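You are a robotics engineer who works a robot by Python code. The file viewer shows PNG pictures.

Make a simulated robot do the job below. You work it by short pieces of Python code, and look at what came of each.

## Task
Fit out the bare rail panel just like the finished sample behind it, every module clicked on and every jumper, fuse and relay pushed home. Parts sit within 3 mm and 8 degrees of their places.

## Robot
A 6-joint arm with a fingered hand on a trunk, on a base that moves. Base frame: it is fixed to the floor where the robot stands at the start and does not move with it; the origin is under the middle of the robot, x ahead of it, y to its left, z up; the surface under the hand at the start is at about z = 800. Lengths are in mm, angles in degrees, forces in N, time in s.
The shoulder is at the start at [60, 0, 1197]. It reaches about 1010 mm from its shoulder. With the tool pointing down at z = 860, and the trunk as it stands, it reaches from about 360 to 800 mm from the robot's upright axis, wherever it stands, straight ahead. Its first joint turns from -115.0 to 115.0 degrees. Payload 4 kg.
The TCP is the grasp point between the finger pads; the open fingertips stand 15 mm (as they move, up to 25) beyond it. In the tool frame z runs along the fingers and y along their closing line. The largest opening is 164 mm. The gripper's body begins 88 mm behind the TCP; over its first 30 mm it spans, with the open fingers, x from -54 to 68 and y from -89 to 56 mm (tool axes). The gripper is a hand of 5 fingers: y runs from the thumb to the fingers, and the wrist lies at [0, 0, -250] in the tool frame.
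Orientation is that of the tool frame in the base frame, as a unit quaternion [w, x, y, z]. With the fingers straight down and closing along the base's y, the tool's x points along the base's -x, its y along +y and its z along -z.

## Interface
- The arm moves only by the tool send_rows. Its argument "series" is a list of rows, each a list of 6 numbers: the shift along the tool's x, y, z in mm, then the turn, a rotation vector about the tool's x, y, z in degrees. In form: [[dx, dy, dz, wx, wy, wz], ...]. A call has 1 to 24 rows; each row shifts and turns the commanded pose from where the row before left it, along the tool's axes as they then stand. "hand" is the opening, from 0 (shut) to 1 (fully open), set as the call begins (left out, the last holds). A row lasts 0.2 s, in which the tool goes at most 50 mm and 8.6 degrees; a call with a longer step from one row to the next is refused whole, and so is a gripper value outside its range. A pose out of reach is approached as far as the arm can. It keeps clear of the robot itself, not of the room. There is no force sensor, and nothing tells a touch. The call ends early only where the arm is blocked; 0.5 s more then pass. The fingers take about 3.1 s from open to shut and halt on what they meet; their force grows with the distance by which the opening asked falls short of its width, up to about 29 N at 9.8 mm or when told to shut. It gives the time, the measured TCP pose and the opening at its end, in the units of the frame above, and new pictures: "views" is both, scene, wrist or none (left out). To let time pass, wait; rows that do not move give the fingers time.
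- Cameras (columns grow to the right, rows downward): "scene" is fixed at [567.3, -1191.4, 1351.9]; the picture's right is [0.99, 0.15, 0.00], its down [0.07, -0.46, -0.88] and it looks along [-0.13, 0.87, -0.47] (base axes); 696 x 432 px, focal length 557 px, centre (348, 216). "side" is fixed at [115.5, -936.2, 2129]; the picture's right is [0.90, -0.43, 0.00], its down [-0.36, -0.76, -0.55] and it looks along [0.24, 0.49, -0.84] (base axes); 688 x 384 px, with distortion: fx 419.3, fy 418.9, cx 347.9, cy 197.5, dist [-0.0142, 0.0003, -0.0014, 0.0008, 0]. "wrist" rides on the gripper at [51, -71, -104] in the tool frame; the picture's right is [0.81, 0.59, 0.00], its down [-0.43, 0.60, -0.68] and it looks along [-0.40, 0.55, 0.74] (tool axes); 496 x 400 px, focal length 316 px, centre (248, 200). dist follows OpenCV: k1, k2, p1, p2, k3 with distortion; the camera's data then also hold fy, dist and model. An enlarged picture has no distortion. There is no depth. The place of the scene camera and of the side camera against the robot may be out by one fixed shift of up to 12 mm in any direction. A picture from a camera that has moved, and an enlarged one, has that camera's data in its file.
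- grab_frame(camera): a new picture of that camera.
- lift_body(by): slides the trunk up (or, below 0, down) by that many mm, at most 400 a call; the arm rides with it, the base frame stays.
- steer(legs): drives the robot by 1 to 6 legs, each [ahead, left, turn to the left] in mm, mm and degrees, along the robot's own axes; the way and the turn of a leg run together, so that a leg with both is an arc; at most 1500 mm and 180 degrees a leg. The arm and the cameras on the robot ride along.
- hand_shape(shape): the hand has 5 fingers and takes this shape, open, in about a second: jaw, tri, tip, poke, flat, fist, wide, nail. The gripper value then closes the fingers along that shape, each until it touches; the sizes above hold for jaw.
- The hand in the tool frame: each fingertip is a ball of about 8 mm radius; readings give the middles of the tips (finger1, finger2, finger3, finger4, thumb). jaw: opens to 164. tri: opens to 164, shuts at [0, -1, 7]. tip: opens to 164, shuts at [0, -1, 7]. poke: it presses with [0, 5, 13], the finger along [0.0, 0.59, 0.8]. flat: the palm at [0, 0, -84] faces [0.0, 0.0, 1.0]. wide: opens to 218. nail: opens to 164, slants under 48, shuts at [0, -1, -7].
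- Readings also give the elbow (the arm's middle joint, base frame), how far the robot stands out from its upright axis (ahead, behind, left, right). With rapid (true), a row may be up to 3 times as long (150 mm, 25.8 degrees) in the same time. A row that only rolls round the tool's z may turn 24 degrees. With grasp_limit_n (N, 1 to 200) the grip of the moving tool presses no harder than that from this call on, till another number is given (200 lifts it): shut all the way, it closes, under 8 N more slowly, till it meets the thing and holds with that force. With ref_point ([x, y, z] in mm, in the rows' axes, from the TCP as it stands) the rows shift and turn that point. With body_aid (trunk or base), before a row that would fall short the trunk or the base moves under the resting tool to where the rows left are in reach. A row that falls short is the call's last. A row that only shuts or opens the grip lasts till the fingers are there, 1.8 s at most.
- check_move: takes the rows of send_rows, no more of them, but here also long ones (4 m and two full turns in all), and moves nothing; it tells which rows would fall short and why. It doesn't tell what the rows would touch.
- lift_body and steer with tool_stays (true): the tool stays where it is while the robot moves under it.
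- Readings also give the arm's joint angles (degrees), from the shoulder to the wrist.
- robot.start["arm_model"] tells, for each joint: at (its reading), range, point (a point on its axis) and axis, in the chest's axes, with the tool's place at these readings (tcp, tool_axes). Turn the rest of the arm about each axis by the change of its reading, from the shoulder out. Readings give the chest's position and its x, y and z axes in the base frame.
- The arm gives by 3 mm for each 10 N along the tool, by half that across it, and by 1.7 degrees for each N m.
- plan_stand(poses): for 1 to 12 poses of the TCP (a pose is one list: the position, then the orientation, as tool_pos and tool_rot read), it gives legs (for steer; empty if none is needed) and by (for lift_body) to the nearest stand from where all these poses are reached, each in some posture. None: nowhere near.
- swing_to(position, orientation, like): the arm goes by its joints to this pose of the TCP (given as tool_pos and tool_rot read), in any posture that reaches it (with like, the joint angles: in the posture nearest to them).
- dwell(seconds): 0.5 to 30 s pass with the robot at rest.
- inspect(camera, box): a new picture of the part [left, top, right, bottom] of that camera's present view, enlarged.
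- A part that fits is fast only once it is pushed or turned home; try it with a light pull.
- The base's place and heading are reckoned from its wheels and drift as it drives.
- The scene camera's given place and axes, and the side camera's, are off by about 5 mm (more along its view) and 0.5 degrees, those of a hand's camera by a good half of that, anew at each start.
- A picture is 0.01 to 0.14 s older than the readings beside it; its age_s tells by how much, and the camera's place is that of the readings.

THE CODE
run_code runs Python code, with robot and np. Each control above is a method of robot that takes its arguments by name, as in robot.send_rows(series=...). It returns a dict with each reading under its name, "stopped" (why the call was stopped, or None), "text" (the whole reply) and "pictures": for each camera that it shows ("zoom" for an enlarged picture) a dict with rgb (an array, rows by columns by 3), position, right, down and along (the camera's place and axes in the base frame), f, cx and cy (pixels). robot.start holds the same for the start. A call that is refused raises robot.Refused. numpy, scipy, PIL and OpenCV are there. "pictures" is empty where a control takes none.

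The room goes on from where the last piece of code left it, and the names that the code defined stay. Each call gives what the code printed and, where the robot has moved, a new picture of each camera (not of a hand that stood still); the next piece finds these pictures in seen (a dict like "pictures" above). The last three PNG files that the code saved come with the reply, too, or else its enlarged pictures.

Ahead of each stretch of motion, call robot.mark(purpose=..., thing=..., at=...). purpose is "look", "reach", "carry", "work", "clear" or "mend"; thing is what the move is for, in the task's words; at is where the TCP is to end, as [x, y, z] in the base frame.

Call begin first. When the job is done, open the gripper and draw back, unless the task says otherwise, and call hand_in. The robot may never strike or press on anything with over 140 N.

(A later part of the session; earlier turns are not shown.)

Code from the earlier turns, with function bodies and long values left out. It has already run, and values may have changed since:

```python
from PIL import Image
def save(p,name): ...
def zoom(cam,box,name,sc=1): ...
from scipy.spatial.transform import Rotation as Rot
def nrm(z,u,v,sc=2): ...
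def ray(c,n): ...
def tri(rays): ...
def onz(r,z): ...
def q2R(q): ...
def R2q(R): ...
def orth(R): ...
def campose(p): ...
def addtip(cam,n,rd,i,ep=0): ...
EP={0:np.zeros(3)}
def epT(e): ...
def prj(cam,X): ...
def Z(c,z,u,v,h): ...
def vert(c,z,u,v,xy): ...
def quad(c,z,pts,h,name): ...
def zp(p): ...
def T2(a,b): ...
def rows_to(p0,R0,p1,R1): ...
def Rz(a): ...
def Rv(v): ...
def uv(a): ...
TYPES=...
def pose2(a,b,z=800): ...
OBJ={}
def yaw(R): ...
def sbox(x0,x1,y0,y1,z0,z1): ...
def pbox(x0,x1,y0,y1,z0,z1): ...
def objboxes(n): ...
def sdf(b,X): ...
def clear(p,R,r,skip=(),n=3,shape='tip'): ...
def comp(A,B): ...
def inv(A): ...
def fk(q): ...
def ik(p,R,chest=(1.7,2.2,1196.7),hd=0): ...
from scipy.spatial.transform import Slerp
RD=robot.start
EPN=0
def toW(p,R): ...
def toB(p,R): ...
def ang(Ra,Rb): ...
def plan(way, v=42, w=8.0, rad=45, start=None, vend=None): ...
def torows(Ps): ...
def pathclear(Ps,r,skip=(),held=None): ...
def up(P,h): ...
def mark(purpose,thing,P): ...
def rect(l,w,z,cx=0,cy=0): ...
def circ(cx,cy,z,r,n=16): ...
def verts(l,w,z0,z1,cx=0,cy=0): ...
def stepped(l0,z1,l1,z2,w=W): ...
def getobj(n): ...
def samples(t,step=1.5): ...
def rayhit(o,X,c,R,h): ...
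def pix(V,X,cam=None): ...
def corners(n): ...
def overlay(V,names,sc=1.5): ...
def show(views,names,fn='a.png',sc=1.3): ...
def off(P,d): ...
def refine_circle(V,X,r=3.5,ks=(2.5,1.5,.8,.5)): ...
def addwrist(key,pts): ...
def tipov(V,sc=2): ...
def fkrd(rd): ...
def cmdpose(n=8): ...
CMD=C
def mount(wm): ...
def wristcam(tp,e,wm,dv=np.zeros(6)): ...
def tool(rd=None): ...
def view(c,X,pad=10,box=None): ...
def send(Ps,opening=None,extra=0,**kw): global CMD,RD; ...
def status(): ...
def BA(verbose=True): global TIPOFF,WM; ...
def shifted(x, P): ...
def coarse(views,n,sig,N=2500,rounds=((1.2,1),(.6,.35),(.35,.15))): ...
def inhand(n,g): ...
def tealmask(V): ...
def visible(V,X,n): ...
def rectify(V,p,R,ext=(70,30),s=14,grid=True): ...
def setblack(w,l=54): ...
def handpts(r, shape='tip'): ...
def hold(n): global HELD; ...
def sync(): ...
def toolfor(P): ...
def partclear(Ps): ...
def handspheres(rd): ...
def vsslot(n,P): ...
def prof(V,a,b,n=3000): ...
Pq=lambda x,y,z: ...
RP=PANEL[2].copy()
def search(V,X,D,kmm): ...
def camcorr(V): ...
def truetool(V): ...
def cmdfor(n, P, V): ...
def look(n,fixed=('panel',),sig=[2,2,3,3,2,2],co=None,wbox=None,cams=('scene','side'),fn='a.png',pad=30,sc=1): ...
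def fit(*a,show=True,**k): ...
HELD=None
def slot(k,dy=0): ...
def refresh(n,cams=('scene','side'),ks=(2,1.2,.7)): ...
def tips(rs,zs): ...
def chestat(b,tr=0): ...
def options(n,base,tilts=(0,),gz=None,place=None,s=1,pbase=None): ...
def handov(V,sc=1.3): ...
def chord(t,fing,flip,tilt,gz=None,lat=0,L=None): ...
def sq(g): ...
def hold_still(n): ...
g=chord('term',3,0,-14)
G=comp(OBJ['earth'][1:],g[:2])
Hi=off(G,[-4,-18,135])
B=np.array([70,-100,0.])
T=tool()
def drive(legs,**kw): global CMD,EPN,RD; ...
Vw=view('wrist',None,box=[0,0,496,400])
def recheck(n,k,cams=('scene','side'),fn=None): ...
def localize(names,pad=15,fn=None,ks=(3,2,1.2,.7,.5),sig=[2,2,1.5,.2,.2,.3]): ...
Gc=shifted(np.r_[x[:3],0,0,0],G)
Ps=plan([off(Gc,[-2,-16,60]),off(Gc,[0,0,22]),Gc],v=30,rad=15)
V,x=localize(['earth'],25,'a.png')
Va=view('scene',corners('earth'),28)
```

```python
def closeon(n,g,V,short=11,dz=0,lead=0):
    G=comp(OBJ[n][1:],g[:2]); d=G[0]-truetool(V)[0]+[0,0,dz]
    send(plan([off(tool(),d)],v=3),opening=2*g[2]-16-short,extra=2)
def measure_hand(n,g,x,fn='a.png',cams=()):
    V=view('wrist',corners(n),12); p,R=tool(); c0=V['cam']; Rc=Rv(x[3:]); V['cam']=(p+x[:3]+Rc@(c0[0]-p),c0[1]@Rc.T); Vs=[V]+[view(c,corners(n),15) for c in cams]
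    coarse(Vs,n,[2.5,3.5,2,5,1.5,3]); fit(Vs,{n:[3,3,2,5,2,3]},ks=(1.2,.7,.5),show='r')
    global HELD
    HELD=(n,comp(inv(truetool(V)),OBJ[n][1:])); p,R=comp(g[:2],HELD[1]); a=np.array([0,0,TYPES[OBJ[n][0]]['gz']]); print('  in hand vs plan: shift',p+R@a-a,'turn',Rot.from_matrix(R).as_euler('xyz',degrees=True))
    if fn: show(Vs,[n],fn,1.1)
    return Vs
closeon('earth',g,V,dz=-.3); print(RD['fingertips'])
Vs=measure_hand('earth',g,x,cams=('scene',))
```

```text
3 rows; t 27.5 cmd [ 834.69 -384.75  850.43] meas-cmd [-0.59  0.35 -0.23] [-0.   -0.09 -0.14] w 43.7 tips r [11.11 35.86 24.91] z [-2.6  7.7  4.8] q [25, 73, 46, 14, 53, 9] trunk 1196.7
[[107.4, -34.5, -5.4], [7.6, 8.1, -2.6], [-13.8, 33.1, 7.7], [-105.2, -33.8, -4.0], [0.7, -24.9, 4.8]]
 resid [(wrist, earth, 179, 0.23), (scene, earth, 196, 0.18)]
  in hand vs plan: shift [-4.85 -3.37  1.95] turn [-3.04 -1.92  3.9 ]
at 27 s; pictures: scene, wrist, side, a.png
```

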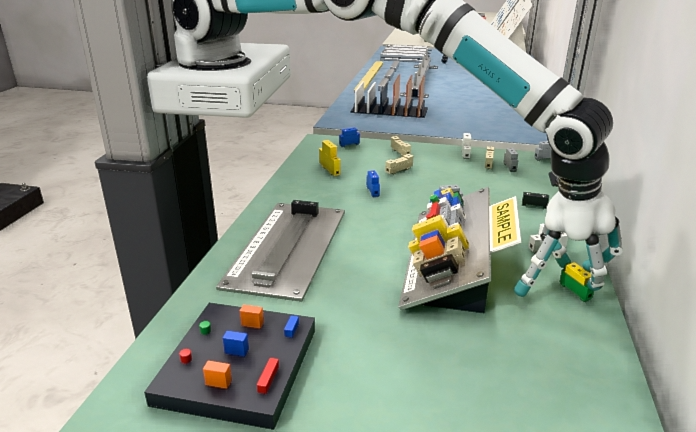

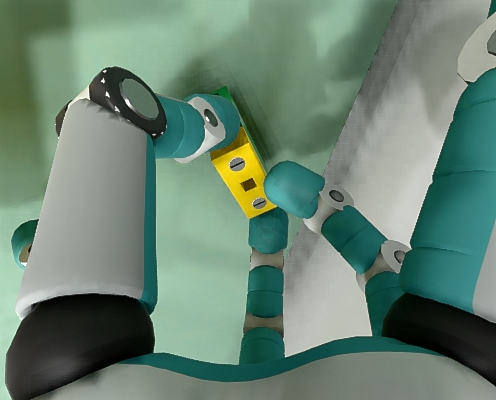

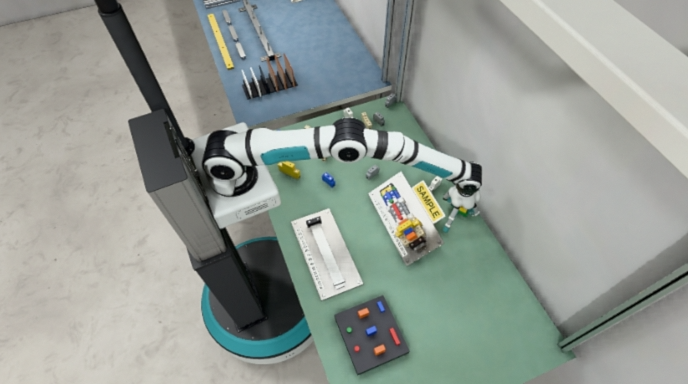

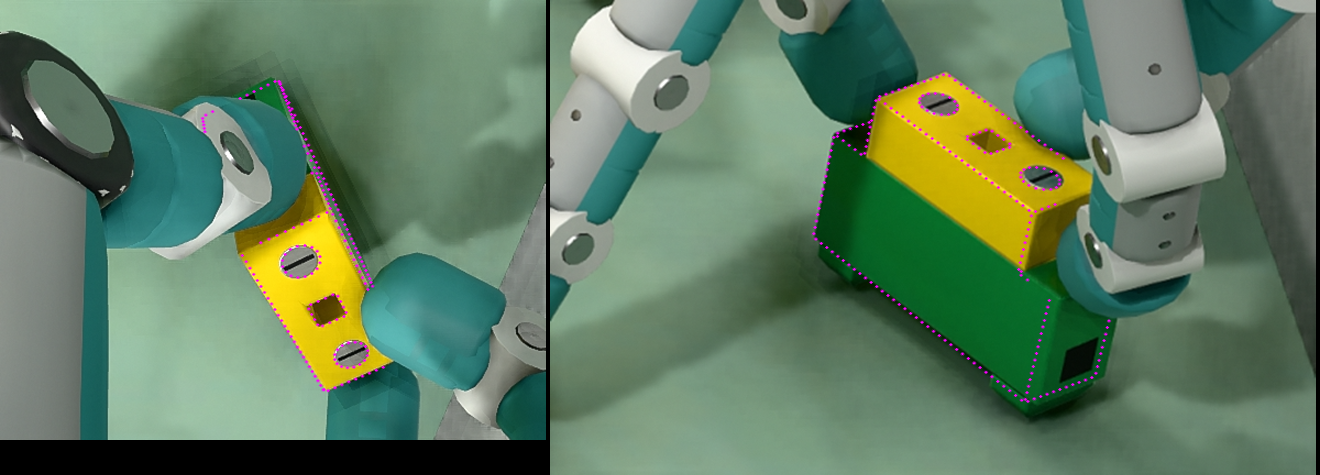

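```python
p,R=comp(inv(OBJ['earth'][1:]),truetool(Vs[0])); print(p+np.array(RD['fingertips'])@R.T); print(OBJ['earth'][1],Rot.from_matrix(OBJ['earth'][2]).as_euler('xyz',degrees=True))
Va=view('scene',corners('earth'),22); Image.fromarray(tipov(Va,1.6)).save('a.png')
Vb=view('side',corners('earth'),22); Image.fromarray(tipov(Vb,1.6)).save('b.png')
Vb=view('wrist',None,box=[170,70,370,300]); Image.fromarray(tipov(Vb,1.8)).save('c.png')
```

```text
[[ 65.6  -97.41  68.6 ]
 [ -0.96 -13.14  52.77]
 [-31.03  -0.71  41.37]
 [ 11.04 104.58  30.85]
 [ 28.82  -0.05  41.21]]
[ 834.18 -387.66  801.73] [ -3.05  -1.94 122.84]
at 27 s; pictures: a.png, b.png, c.png
```

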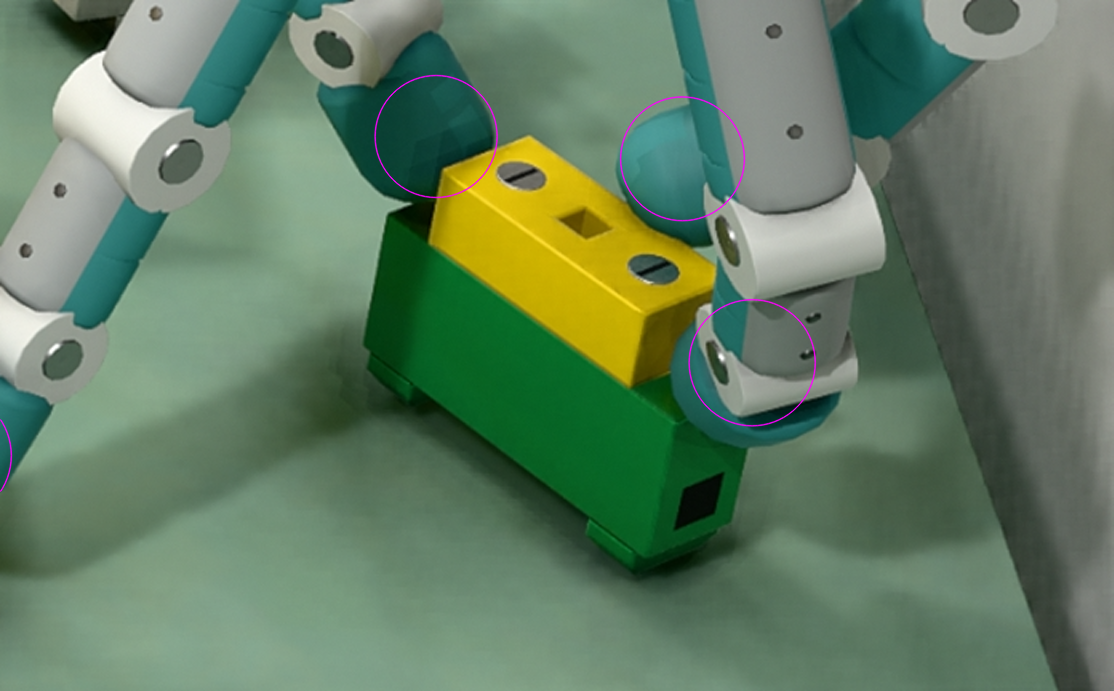

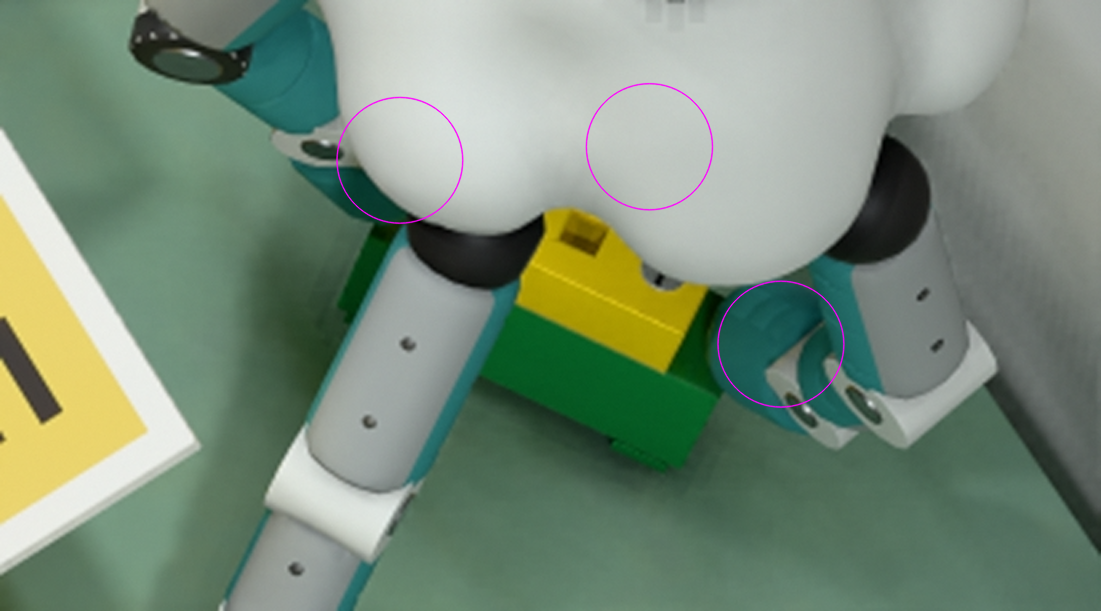

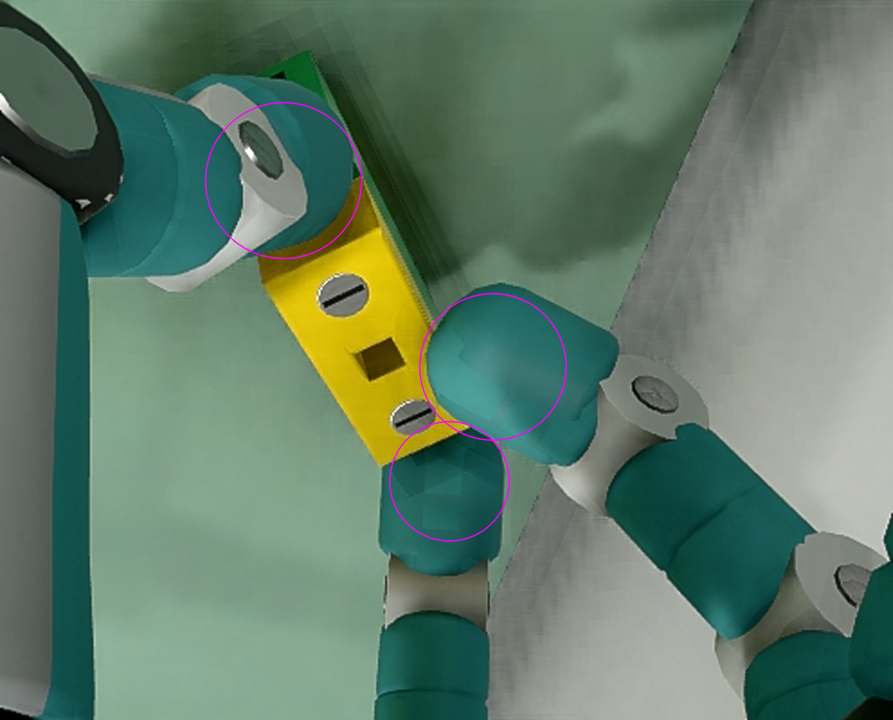

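```python
def dwell(s):
    global RD
    RD=robot.dwell(seconds=s); RD['cmd']=CMD; status(); print(RD['fingertips'])
dwell(1.0)
Vs=measure_hand('earth',g,x,cams=('scene',))
p,R=comp(inv(OBJ['earth'][1:]),truetool(Vs[0])); print(p+np.array(RD['fingertips'])@R.T)
```

```text
t 28.5 cmd [ 834.69 -384.75  850.43] meas-cmd [-0.59  0.25  0.07] [-0.   -0.09 -0.14] w 36.5 tips r [ 7.16 32.78 18.  ] z [-2.3  7.5  2.4] q [25, 73, 46, 14, 53, 9] trunk 1196.8
[[97.8, -30.9, 1.6], [5.4, 4.7, -2.3], [-12.0, 30.5, 7.5], [-91.5, -30.1, 3.6], [0.0, -18.0, 2.4]]
 resid [(wrist, earth, 92, 0.27), (scene, earth, 115, 0.28)]
  in hand vs plan: shift [-7.68 -0.96 -0.46] turn [-7.02 -1.62  1.8 ]
[[ 65.27 -92.16  56.6 ]
 [  4.87 -13.68  53.06]
 [-25.15  -5.53  43.25]
 [ 10.25  87.63  34.52]
 [ 24.9   -2.74  46.28]]
at 28 s; pictures: scene, wrist, side, a.png
```

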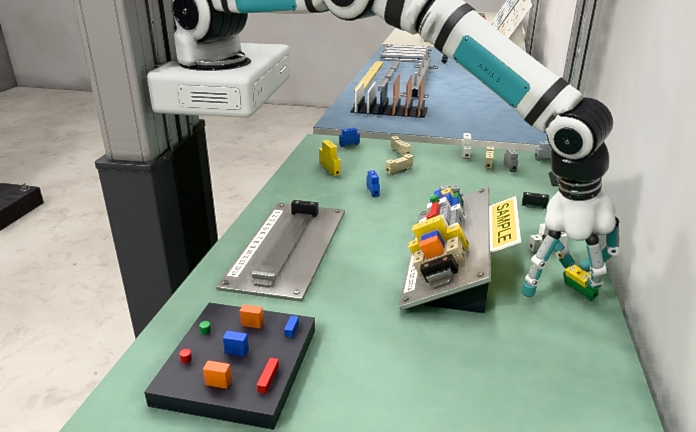

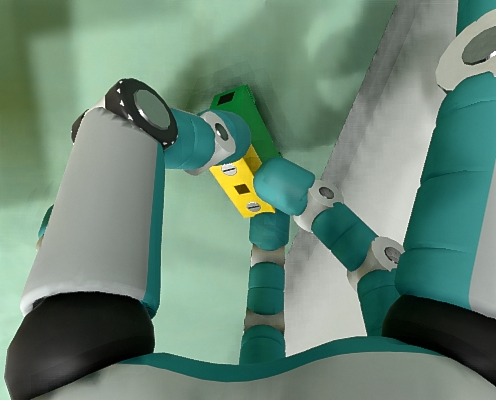

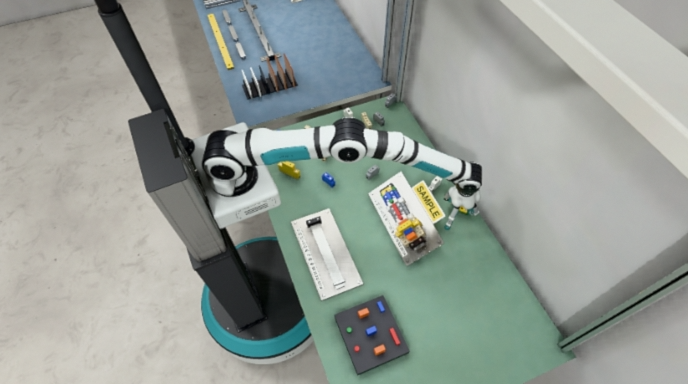

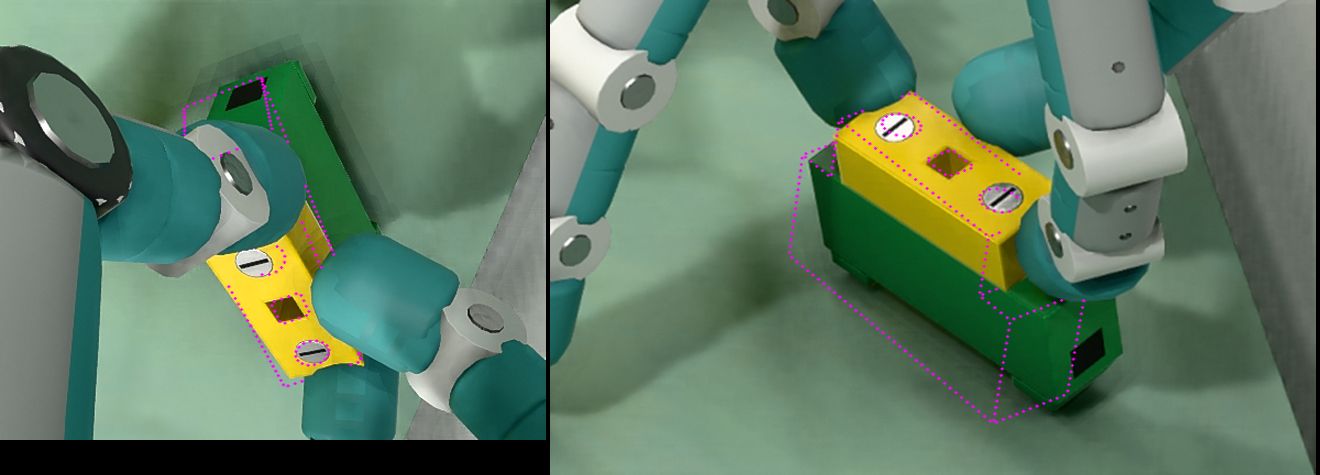

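```python
def turn_about(n,v,d=(0,0,0)):
    t,p,R=OBJ[n]; a=np.array([0,0,TYPES[t]['gz']]); R2=R@Rv(v); OBJ[n][1:]=[p+R@(a+np.array(d))-R2@a,R2]
turn_about('earth',[-16,0,0])
Vs=measure_hand('earth',g,x,cams=('scene','side'))
p,R=comp(inv(OBJ['earth'][1:]),truetool(Vs[0])); print(p+np.array(RD['fingertips'])@R.T); print(OBJ['earth'][1],Rot.from_matrix(OBJ['earth'][2]).as_euler('xyz',degrees=True))
```

```text
resid [(wrist, earth, 133, 0.18), (scene, earth, 201, 0.2), (side, earth, 73, 0.26)]
  in hand vs plan: shift [-7.72 -1.47  0.34] turn [-23.75   0.09   7.66]
[[ 55.08 -98.2   28.21]
 [  3.32 -16.06  48.08]
 [-25.51  -2.33  41.41]
 [ 19.62  85.16  59.19]
 [ 24.5   -5.82  44.42]]
[ 846.26 -383.54  803.55] [-23.76   0.07 126.6 ]
at 28 s; pictures: none, as the robot has not moved
```

```python
show(Vs,['earth'],'b.png',1.0); print(RD['grip_width'])
```

```text
36.5
at 28 s; pictures: b.png
```

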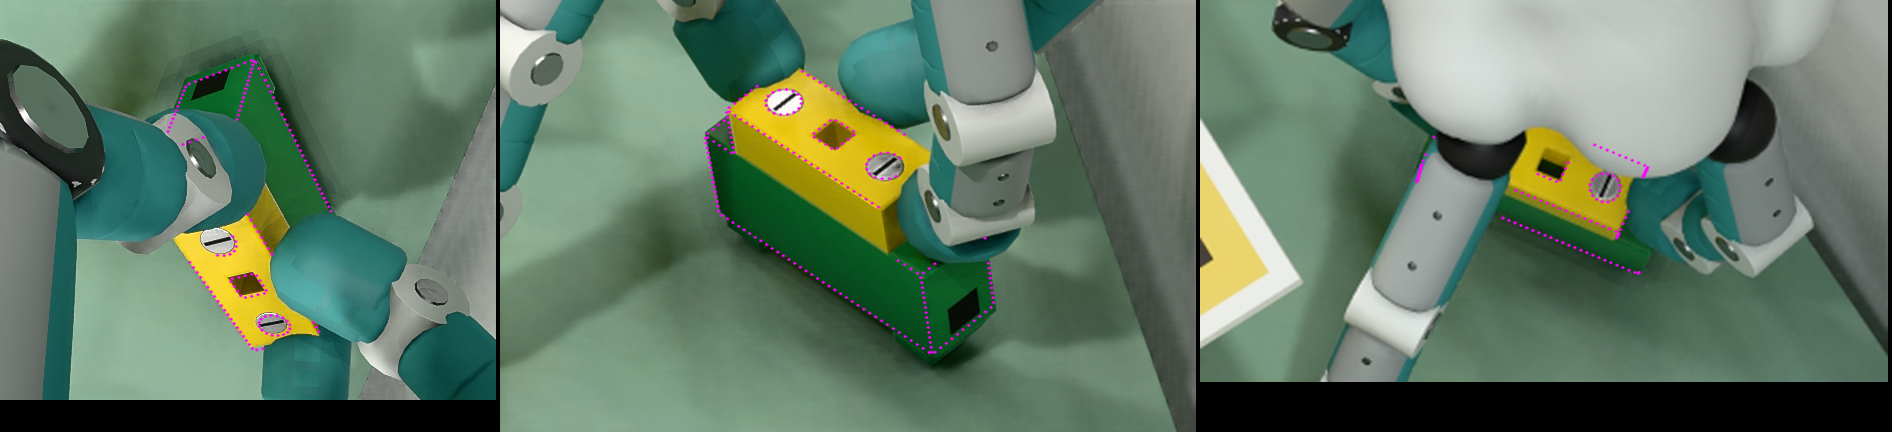

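```python
def tipsin(n,V):
    p,R=comp(inv(OBJ[n][1:]),truetool(V)); print('  tips in part',(p+np.array(RD['fingertips'])@R.T).round(1).tolist())
mark('mend','green-yellow earth terminal module',tool())
send(hold_still(4),grasp_limit_n=12); print(RD['fingertips'])
Vs=measure_hand('earth',g,x,cams=('scene','side'),fn='a.png'); tipsin('earth',Vs[0]); print(OBJ['earth'][1])
```

```text
4 rows; t 29.8 cmd [ 834.69 -384.75  850.43] meas-cmd [-0.69  0.15  0.17] [-0.   -0.09 -0.14] w 37.1 tips r [14.94 31.03 21.32] z [2.  6.8 3.8] q [25, 73, 46, 14, 53, 9] trunk 1196.8
[[88.9, -29.1, 5.5], [8.9, 12.0, 2.0], [-12.5, 28.4, 6.8], [-88.1, -28.6, 4.8], [-0.8, -21.3, 3.8]]
 resid [(wrist, earth, 127, 0.22), (scene, earth, 214, 0.13), (side, earth, 72, 0.34)]
  in hand vs plan: shift [-6.1  -0.62 -0.24] turn [-24.04   1.25   5.44]
  tips in part [[52.8, -88.6, 27.5], [-4.6, -21.0, 43.2], [-25.2, -3.1, 41.6], [14.2, 81.3, 58.6], [25.9, -4.3, 44.3]]
[ 845.7  -383.58  803.07]
at 30 s; pictures: scene, wrist, side
```

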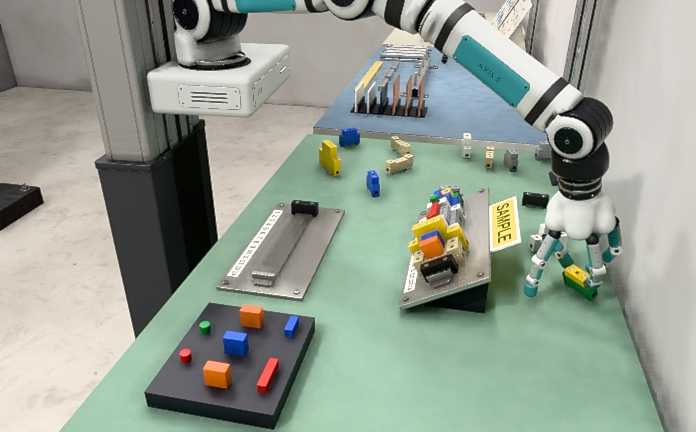

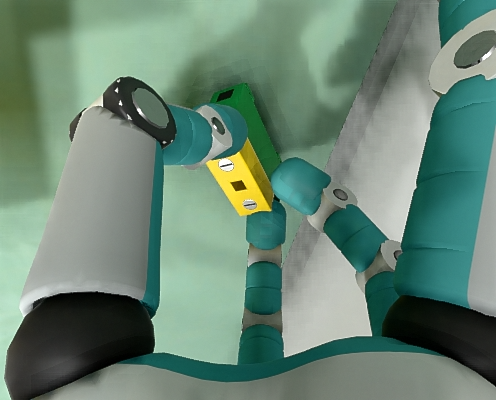

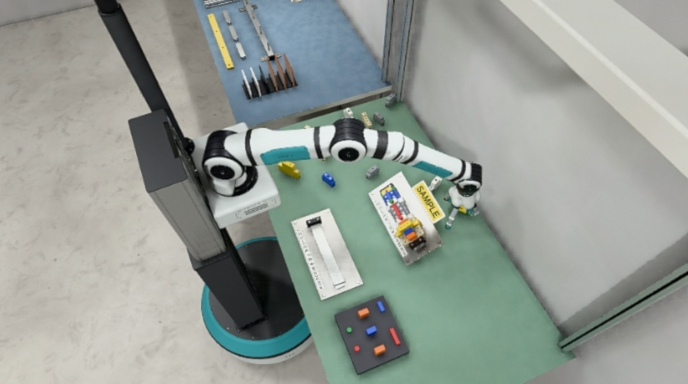

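```python
sync(); T=tool()
mark('carry','green-yellow earth terminal module',toolfor(slot(2)))
Ps=plan([off(T,[-4,-3,20])],v=12); send(Ps); sync(); OBJ['earth'][1]=OBJ['earth'][1]+x[:3]
Vs=measure_hand('earth',g,x,cams=('scene',),fn='a.png'); tipsin('earth',Vs[0]); print(RD['fingertips'])
```

```text
4 rows; t 30.9 cmd [ 830.69 -387.75  870.43] meas-cmd [0.01 0.05 0.37] [-0.   -0.09 -0.14] w 35.5 tips r [15.   32.38 21.32] z [1.9 7.9 3.8] q [26, 70, 48, 14, 53, 9] trunk 1196.8
 resid [(wrist, earth, 118, 0.21), (scene, earth, 195, 0.12)]
  in hand vs plan: shift [-6.49 -1.3   0.  ] turn [-24.06   1.36   7.15]
  tips in part [[50.6, -89.3, 26.9], [-5.2, -19.7, 43.5], [-26.1, -1.4, 40.8], [17.2, 81.6, 58.6], [26.3, -4.4, 44.1]]
[[88.9, -29.1, 5.5], [8.3, 12.5, 1.9], [-12.9, 29.7, 7.9], [-88.1, -28.6, 4.8], [-0.8, -21.3, 3.8]]
at 31 s; pictures: scene, wrist, side, a.png
```

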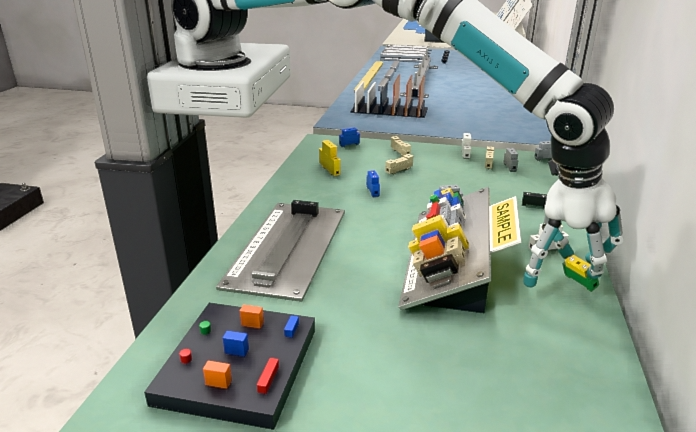

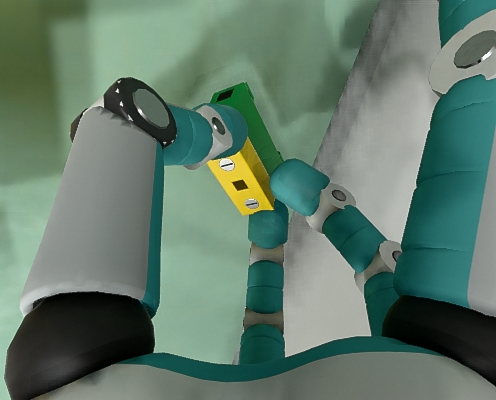

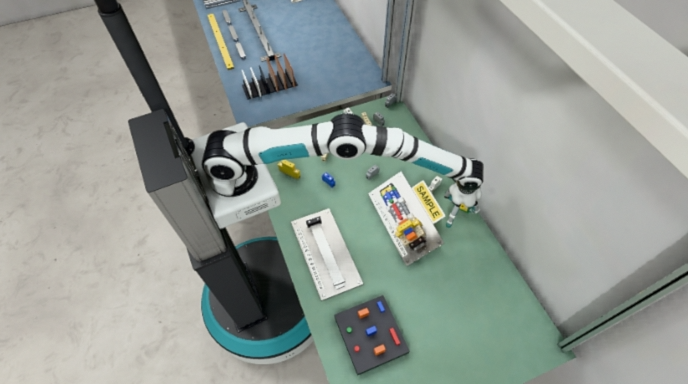

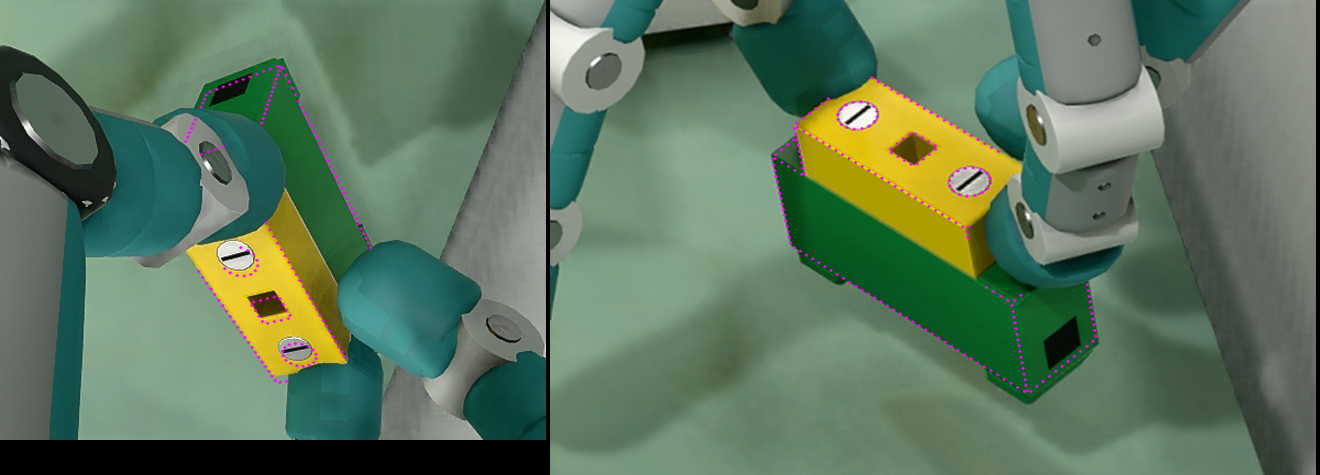

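```python
Vs=measure_hand('earth',g,x,fn=None); sync(); T=tool()
S=toolfor(slot(2,-0.2)); B=np.array([-20,92,0.]); Hi=off(S,RP@[0,-6,42])
def mid(A,B_,a): return Slerp([0,1],Rot.from_matrix([A[1],B_[1]]))(a).as_matrix()
Ps=plan([off(T,[-5,-14,70]),(np.array([790,-395,1005]),mid(T,Hi,.15)),(np.array([520,-365,1005]),mid(T,Hi,.75)),off(Hi,-B)],rad=50,v=40)
c1=pathclear(Ps,RD['fingertips'],['earth']); c2=partclear(Ps); print(len(Ps),c1,c2,[ik(*P,chestat((71,-100)))[0].tolist() for P in Ps[::5]+Ps[-1:]],ik(*S,chestat((51,-8))))
Pb=[off(Hi,-B*a) for a in np.linspace(1,0,8)]; print(pathclear(Pb,RD['fingertips'],['earth']),partclear(Pb))
assert c1[0][0]>8 and c2[0][0]>8
send(Ps); sync()
drive([[-20,92,0]])
Vs=look('earth',fixed=('panel','black2'),co=[1.5,1.5,1.5,2,1,2]); vsslot('earth',slot(2)); tipsin('earth',Vs[0])
```

```text
resid [(wrist, earth, 167, 0.09)]
  in hand vs plan: shift [-5.5  -1.04 -1.09] turn [-23.68   0.57   6.9 ]
22 [(8.5, 'sign', 'f4', 3), (16.9, 'wall', 'f2p', 1), (33.2, 'smods', 'f4', 8), (41.9, 'table', 'f4', 1)] [(6.1, 'smods', 11), (35.6, 'rail', 21), (37.4, 'sign', 7), (43.0, 'panel', 21)] [[26.0, 72.0, 47.0, 14.0, 54.0, 9.0], [28.0, 53.0, 63.0, 11.0, 58.0, 31.0], [31.0, 35.0, 92.0, 8.0, 51.0, 66.0], [38.0, 22.0, 114.0, 8.0, 47.0, 97.0], [49.0, 22.0, 135.0, 11.0, 31.0, 111.0], [50.0, 23.0, 136.0, 12.0, 30.0, 111.0]] (array([ 50.,  30., 135.,  15.,  24., 109.]), 0.0)
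[(49.5, 'black2', 'f3t', 7), (61.9, 'panel', 'f1', 1), (62.3, 'rail', 'f1', 7), (66.1, 'stopF', 'f3t', 7)] [(16.7, 'black2', 7), (35.6, 'rail', 2), (37.9, 'stopF', 7), (43.0, 'panel', 2)]
Traceback (most recent call last):
  File "code52", line 8, in <module>
    assert c1[0][0]>8 and c2[0][0]>8
           ^^^^^^^^^^^^^^^^^^^^^^^^^
AssertionError
at 31 s; pictures: 269_zoom.png
```

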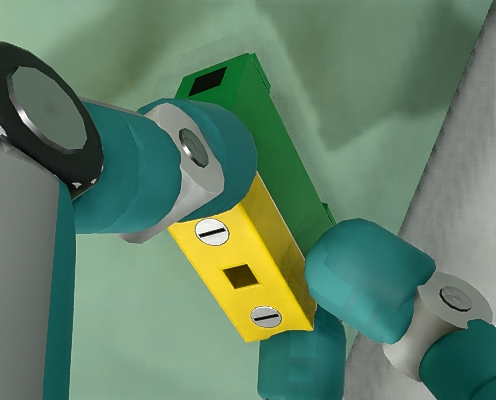

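```python
Ps=plan([off(T,[-3,-18,75]),(np.array([790,-395,1020]),mid(T,Hi,.15)),(np.array([520,-365,1020]),mid(T,Hi,.75)),off(Hi,-B)],rad=50,v=40)
c1=pathclear(Ps,RD['fingertips'],['earth']); c2=partclear(Ps); print(len(Ps),c1,c2)
assert c1[0][0]>8 and c2[0][0]>8
send(Ps); sync()
drive([[-20,92,0]])
Vs=look('earth',fixed=('panel','black2'),co=[1.5,1.5,1.5,2,1,2]); vsslot('earth',slot(2)); tipsin('earth',Vs[0])
```

```text
22 [(12.6, 'sign', 'f4', 3), (16.6, 'wall', 'f2p', 1), (42.0, 'table', 'f4', 1), (47.0, 'smods', 'f1', 17)] [(19.8, 'smods', 11), (35.6, 'rail', 21), (41.5, 'wall', 2), (43.0, 'panel', 21)]
21 rows; t 35.6 cmd [ 356.53 -328.74  899.08] meas-cmd [-0.03  1.04  0.32] [ 0.23 -0.17  0.02] w 34.3 tips r [18.11 30.77 20.  ] z [3.3 7.7 3.3] q [50, 22, 136, 12, 29, 111] trunk 1196.4
steer None [46.9, -14.5, 0.2] [336.3, -239.3, 900.4]
t 37.1 cmd [ 337.   -238.85  899.25] meas-cmd [-0.7  -0.45  1.15] [-0.06 -0.03 -0.01] w 34.3 tips r [18.11 30.77 20.  ] z [3.3 7.7 3.3] q [49, 22, 136, 12, 29, 111] trunk 1196.8
 resid [(wrist, earth, 177, 0.15), (wrist, panel, 193, 0.16), (wrist, black2, 66, 0.17), (wrist, earth, 169, 0.12), (wrist, panel, 83, 0.17), (wrist, black2, 61, 0.14), (scene, earth, 87, 0.19), (scene, panel, 46, 0.09), (scene, black2, 67, 0.16), (side, earth, 36, 0.26), (side, panel, 85, 0.1), (side, black2, 16, 0.2)]
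  tool true-cmd [ 1.02 -0.31  1.97  0.17  0.08  0.04]
   earth vs place [ 0.84 -8.37 42.05] [-0.82 -1.01  0.6 ]
  tips in part [[50.8, -90.5, 27.5], [-6.7, -23.2, 44.7], [-24.0, -3.0, 44.7], [16.7, 80.3, 62.2], [25.7, -6.5, 46.7]]
at 37 s; pictures: scene, wrist, side, a.png
```

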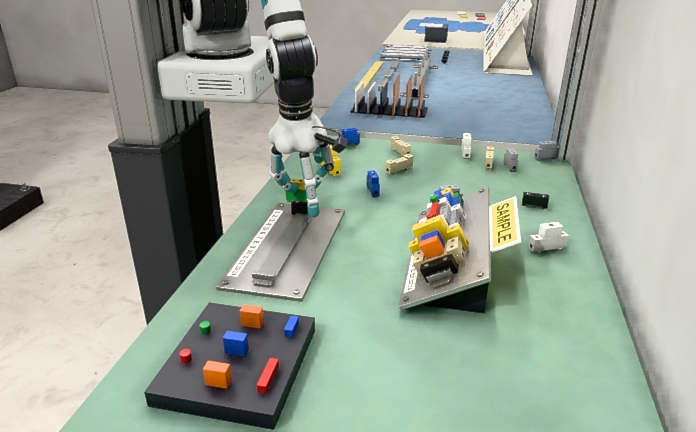

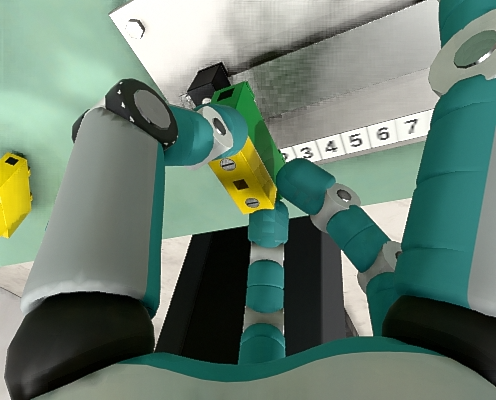

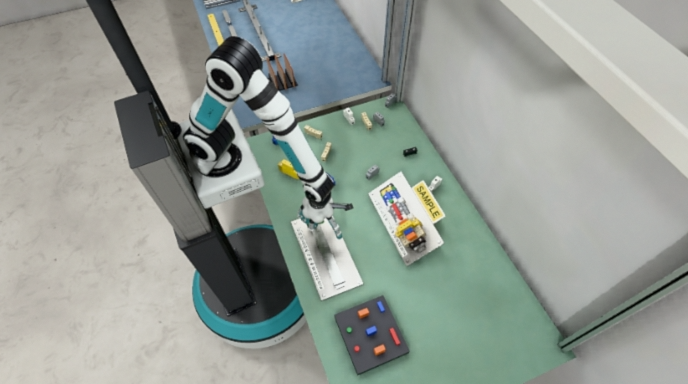

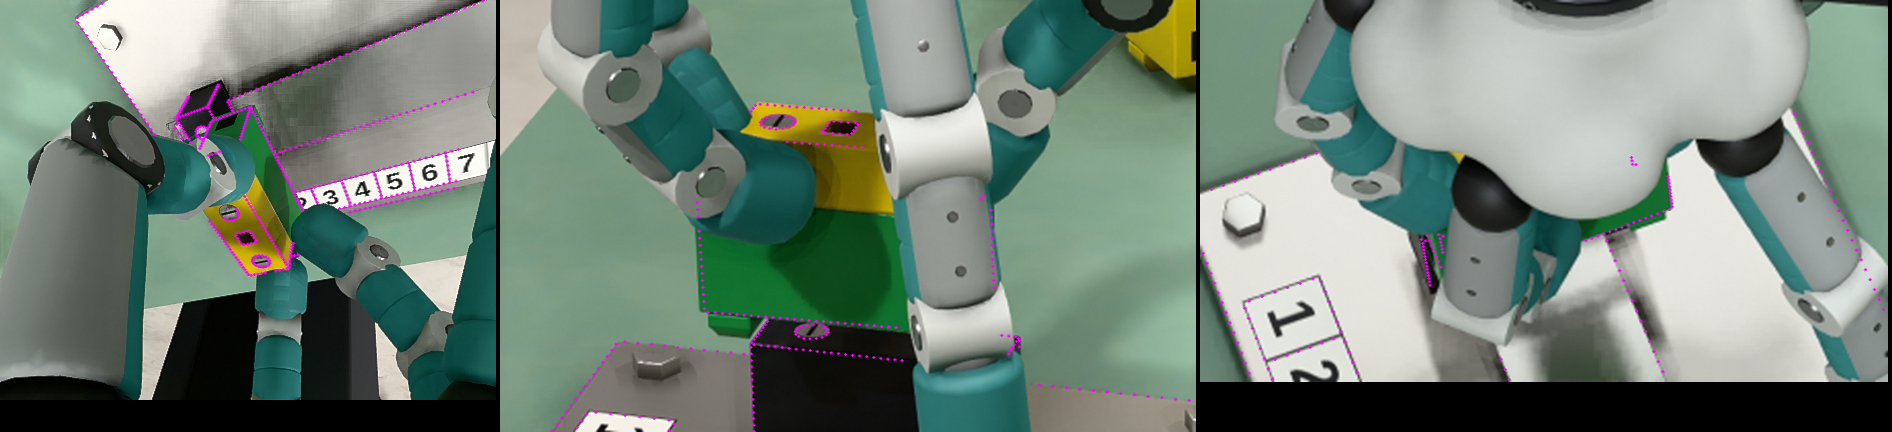

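```python
def goto_part(n,V,offs,P,v=20,rad=4,**kw):
    global HELD
    S=cmdfor(n,P,V); HELD=(n,comp(inv(S),P)); Ps=plan([off(S,P[1]@np.array(o,float)) for o in offs],v=v,rad=rad); send(Ps,**kw); sync()
goto_part('earth',Vs[0],[(0,-2,28),(0,-1,10)],slot(2),v=15)
Vs=look('earth',fixed=('panel','black2'),co=[1,1,1.5,2,1,2]); vsslot('earth',slot(2)); tipsin('earth',Vs[0])
```

```text
5 rows; t 38.4 cmd [ 337.41 -232.38  866.91] meas-cmd [ 0.59 -0.92 -0.31] [-0.11  0.15  0.28] w 34.3 tips r [18.11 30.77 20.  ] z [3.3 7.7 3.3] q [48, 28, 135, 13, 26, 111] trunk 1196.8
 resid [(wrist, earth, 178, 0.15), (wrist, panel, 153, 0.17), (wrist, black2, 9, 0.17), (wrist, earth, 167, 0.1), (wrist, panel, 55, 0.1), (wrist, black2, 9, 0.08), (scene, earth, 100, 0.19), (scene, panel, 119, 0.1), (scene, black2, 20, 0.07), (side, earth, 29, 0.21), (side, panel, 86, 0.12)]
  tool true-cmd [ 1.47 -0.11  1.56  0.02 -0.07  0.13]
   earth vs place [ 1.15 -1.09  9.77] [ 0.03 -0.52 -0.35]
  tips in part [[51.1, -89.9, 27.2], [-6.7, -23.1, 44.6], [-24.2, -3.0, 44.6], [15.9, 80.7, 61.6], [25.5, -6.1, 46.3]]
at 38 s; pictures: scene, wrist, side, a.png
```

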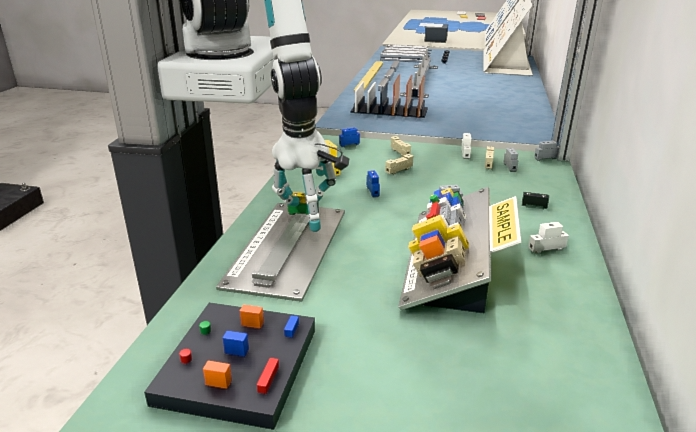

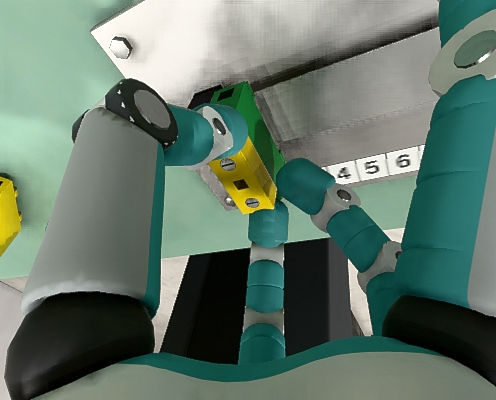

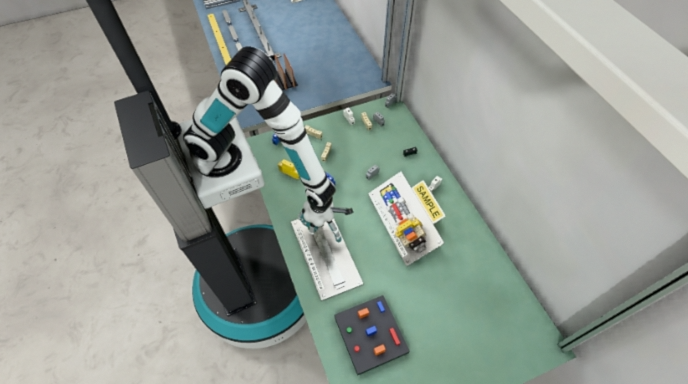

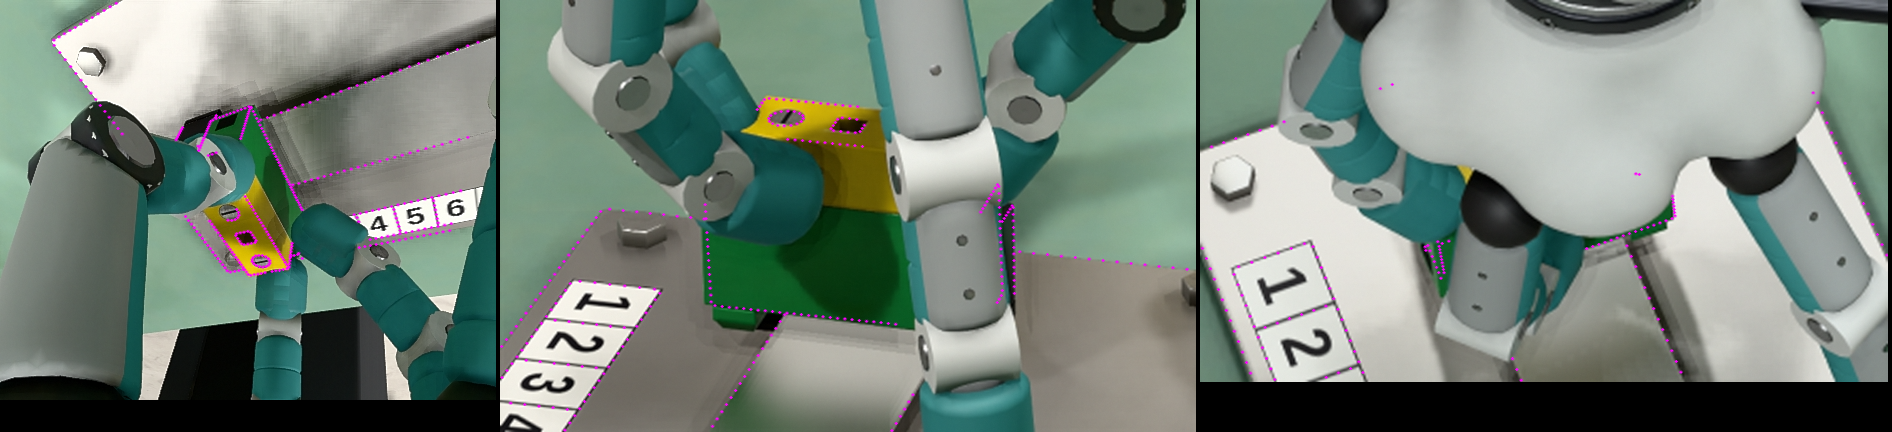

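```python
def seat(n,V,P,zs,**kw):
    # centre at the present height, settle, then go down through the heights zs
    global HELD
    h=(P[1].T@(OBJ[n][1]-P[0]))[2]; S=cmdfor(n,P,V); HELD=(n,comp(inv(S),P))
    send([tool(),up(S,h),up(S,h-.3)]+[up(S,z) for z in zs],**kw); sync(); return S
mark('work','green-yellow earth terminal module',toolfor(slot(2)))
S=seat('earth',Vs[0],slot(2,-0.3),[7,4,1,-2])
OBJ['earth'][1][2]+=3
Vs=look('earth',fixed=('panel','black2'),co=[1,1.5,2,4,2,2]); vsslot('earth',slot(2)); tipsin('earth',Vs[0])
```

```text
6 rows; t 40.1 cmd [ 336.82 -231.5   855.09] meas-cmd [-0.02 -0.2   4.21] [-0.23  0.04 -0.12] w 35.4 tips r [17.96 31.95 19.  ] z [2.8 8.2 1.8] q [48, 29, 134, 13, 25, 111] trunk 1196.9
 resid [(wrist, earth, 184, 0.15), (wrist, panel, 149, 0.2), (wrist, black2, 25, 0.08), (wrist, earth, 175, 0.15), (wrist, panel, 61, 0.12), (wrist, black2, 24, 0.05), (scene, earth, 113, 0.21), (scene, panel, 135, 0.1), (scene, black2, 12, 0.18), (side, earth, 41, 0.49), (side, panel, 93, 0.12)]
  tool true-cmd [ 1.57 -0.85  4.8  -0.09 -0.12 -0.28]
   earth vs place [-0.3  -0.28  3.17] [ 1.55 -0.85 -0.03]
  tips in part [[51.4, -90.3, 27.2], [-4.4, -23.6, 43.6], [-24.6, -4.0, 42.4], [17.8, 81.5, 57.1], [25.8, -6.4, 45.7]]
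at 40 s; pictures: scene, wrist, side, a.png
```

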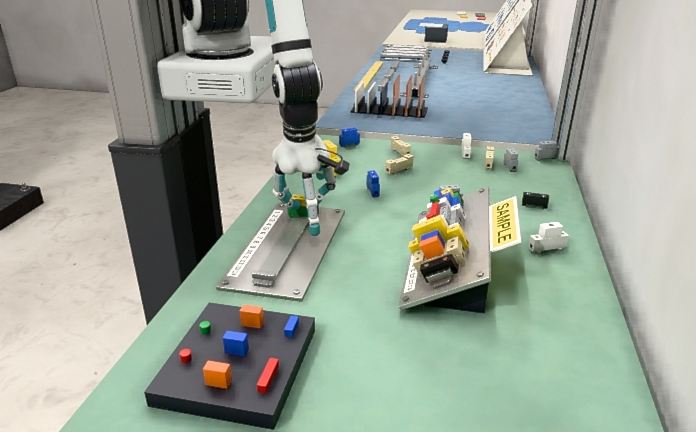

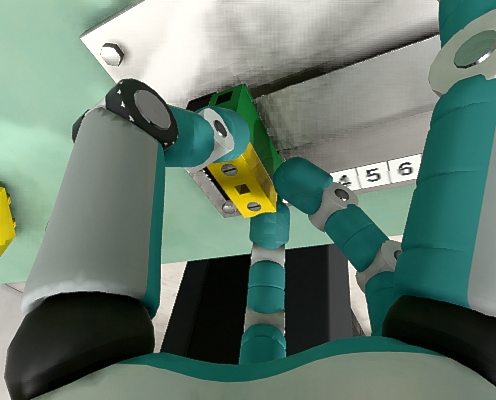

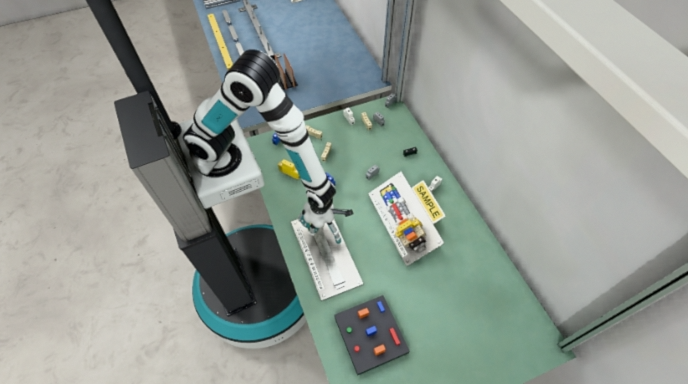

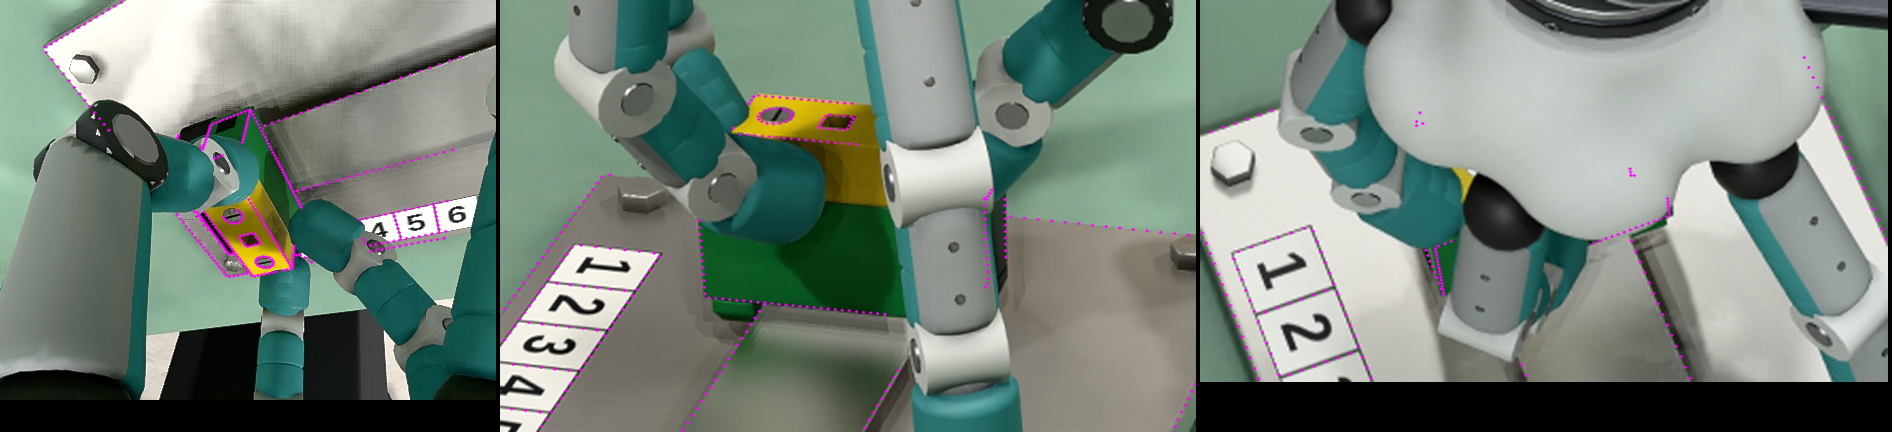

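```python
T=tool(); send([T,off(T,RP@[0,.8,-1.5]),off(T,RP@[0,1,-3.5]),off(T,RP@[0,1,-5.5])])
OBJ['earth'][1][2]-=1.5
Vs=look('earth',fixed=('panel','black2'),co=[1,1.5,2,4,2,2]); vsslot('earth',slot(2)); tipsin('earth',Vs[0])
```

```text
3 rows; t 41.2 cmd [ 336.88 -230.5   849.59] meas-cmd [-0.08 -1.8   6.41] [-0.24  0.2  -0.1 ] w 35.3 tips r [17.96 31.95 19.  ] z [2.8 8.2 1.8] q [48, 30, 134, 13, 25, 111] trunk 1197.0
 resid [(wrist, earth, 187, 0.18), (wrist, panel, 140, 0.19), (wrist, black2, 27, 0.11), (wrist, earth, 179, 0.17), (wrist, panel, 60, 0.1), (wrist, black2, 24, 0.04), (scene, earth, 120, 0.2), (scene, panel, 117, 0.08), (scene, black2, 9, 0.04), (side, earth, 37, 0.46), (side, panel, 94, 0.12)]
  tool true-cmd [ 1.17 -1.44  6.92 -0.05 -0.03 -0.26]
   earth vs place [-0.33 -0.31  0.56] [ 1.2  -1.72 -0.01]
  tips in part [[51.4, -90.1, 24.9], [-4.1, -23.5, 42.8], [-24.4, -3.8, 42.0], [18.4, 81.5, 56.6], [26.1, -6.2, 44.5]]
at 41 s; pictures: scene, wrist, side, a.png
```

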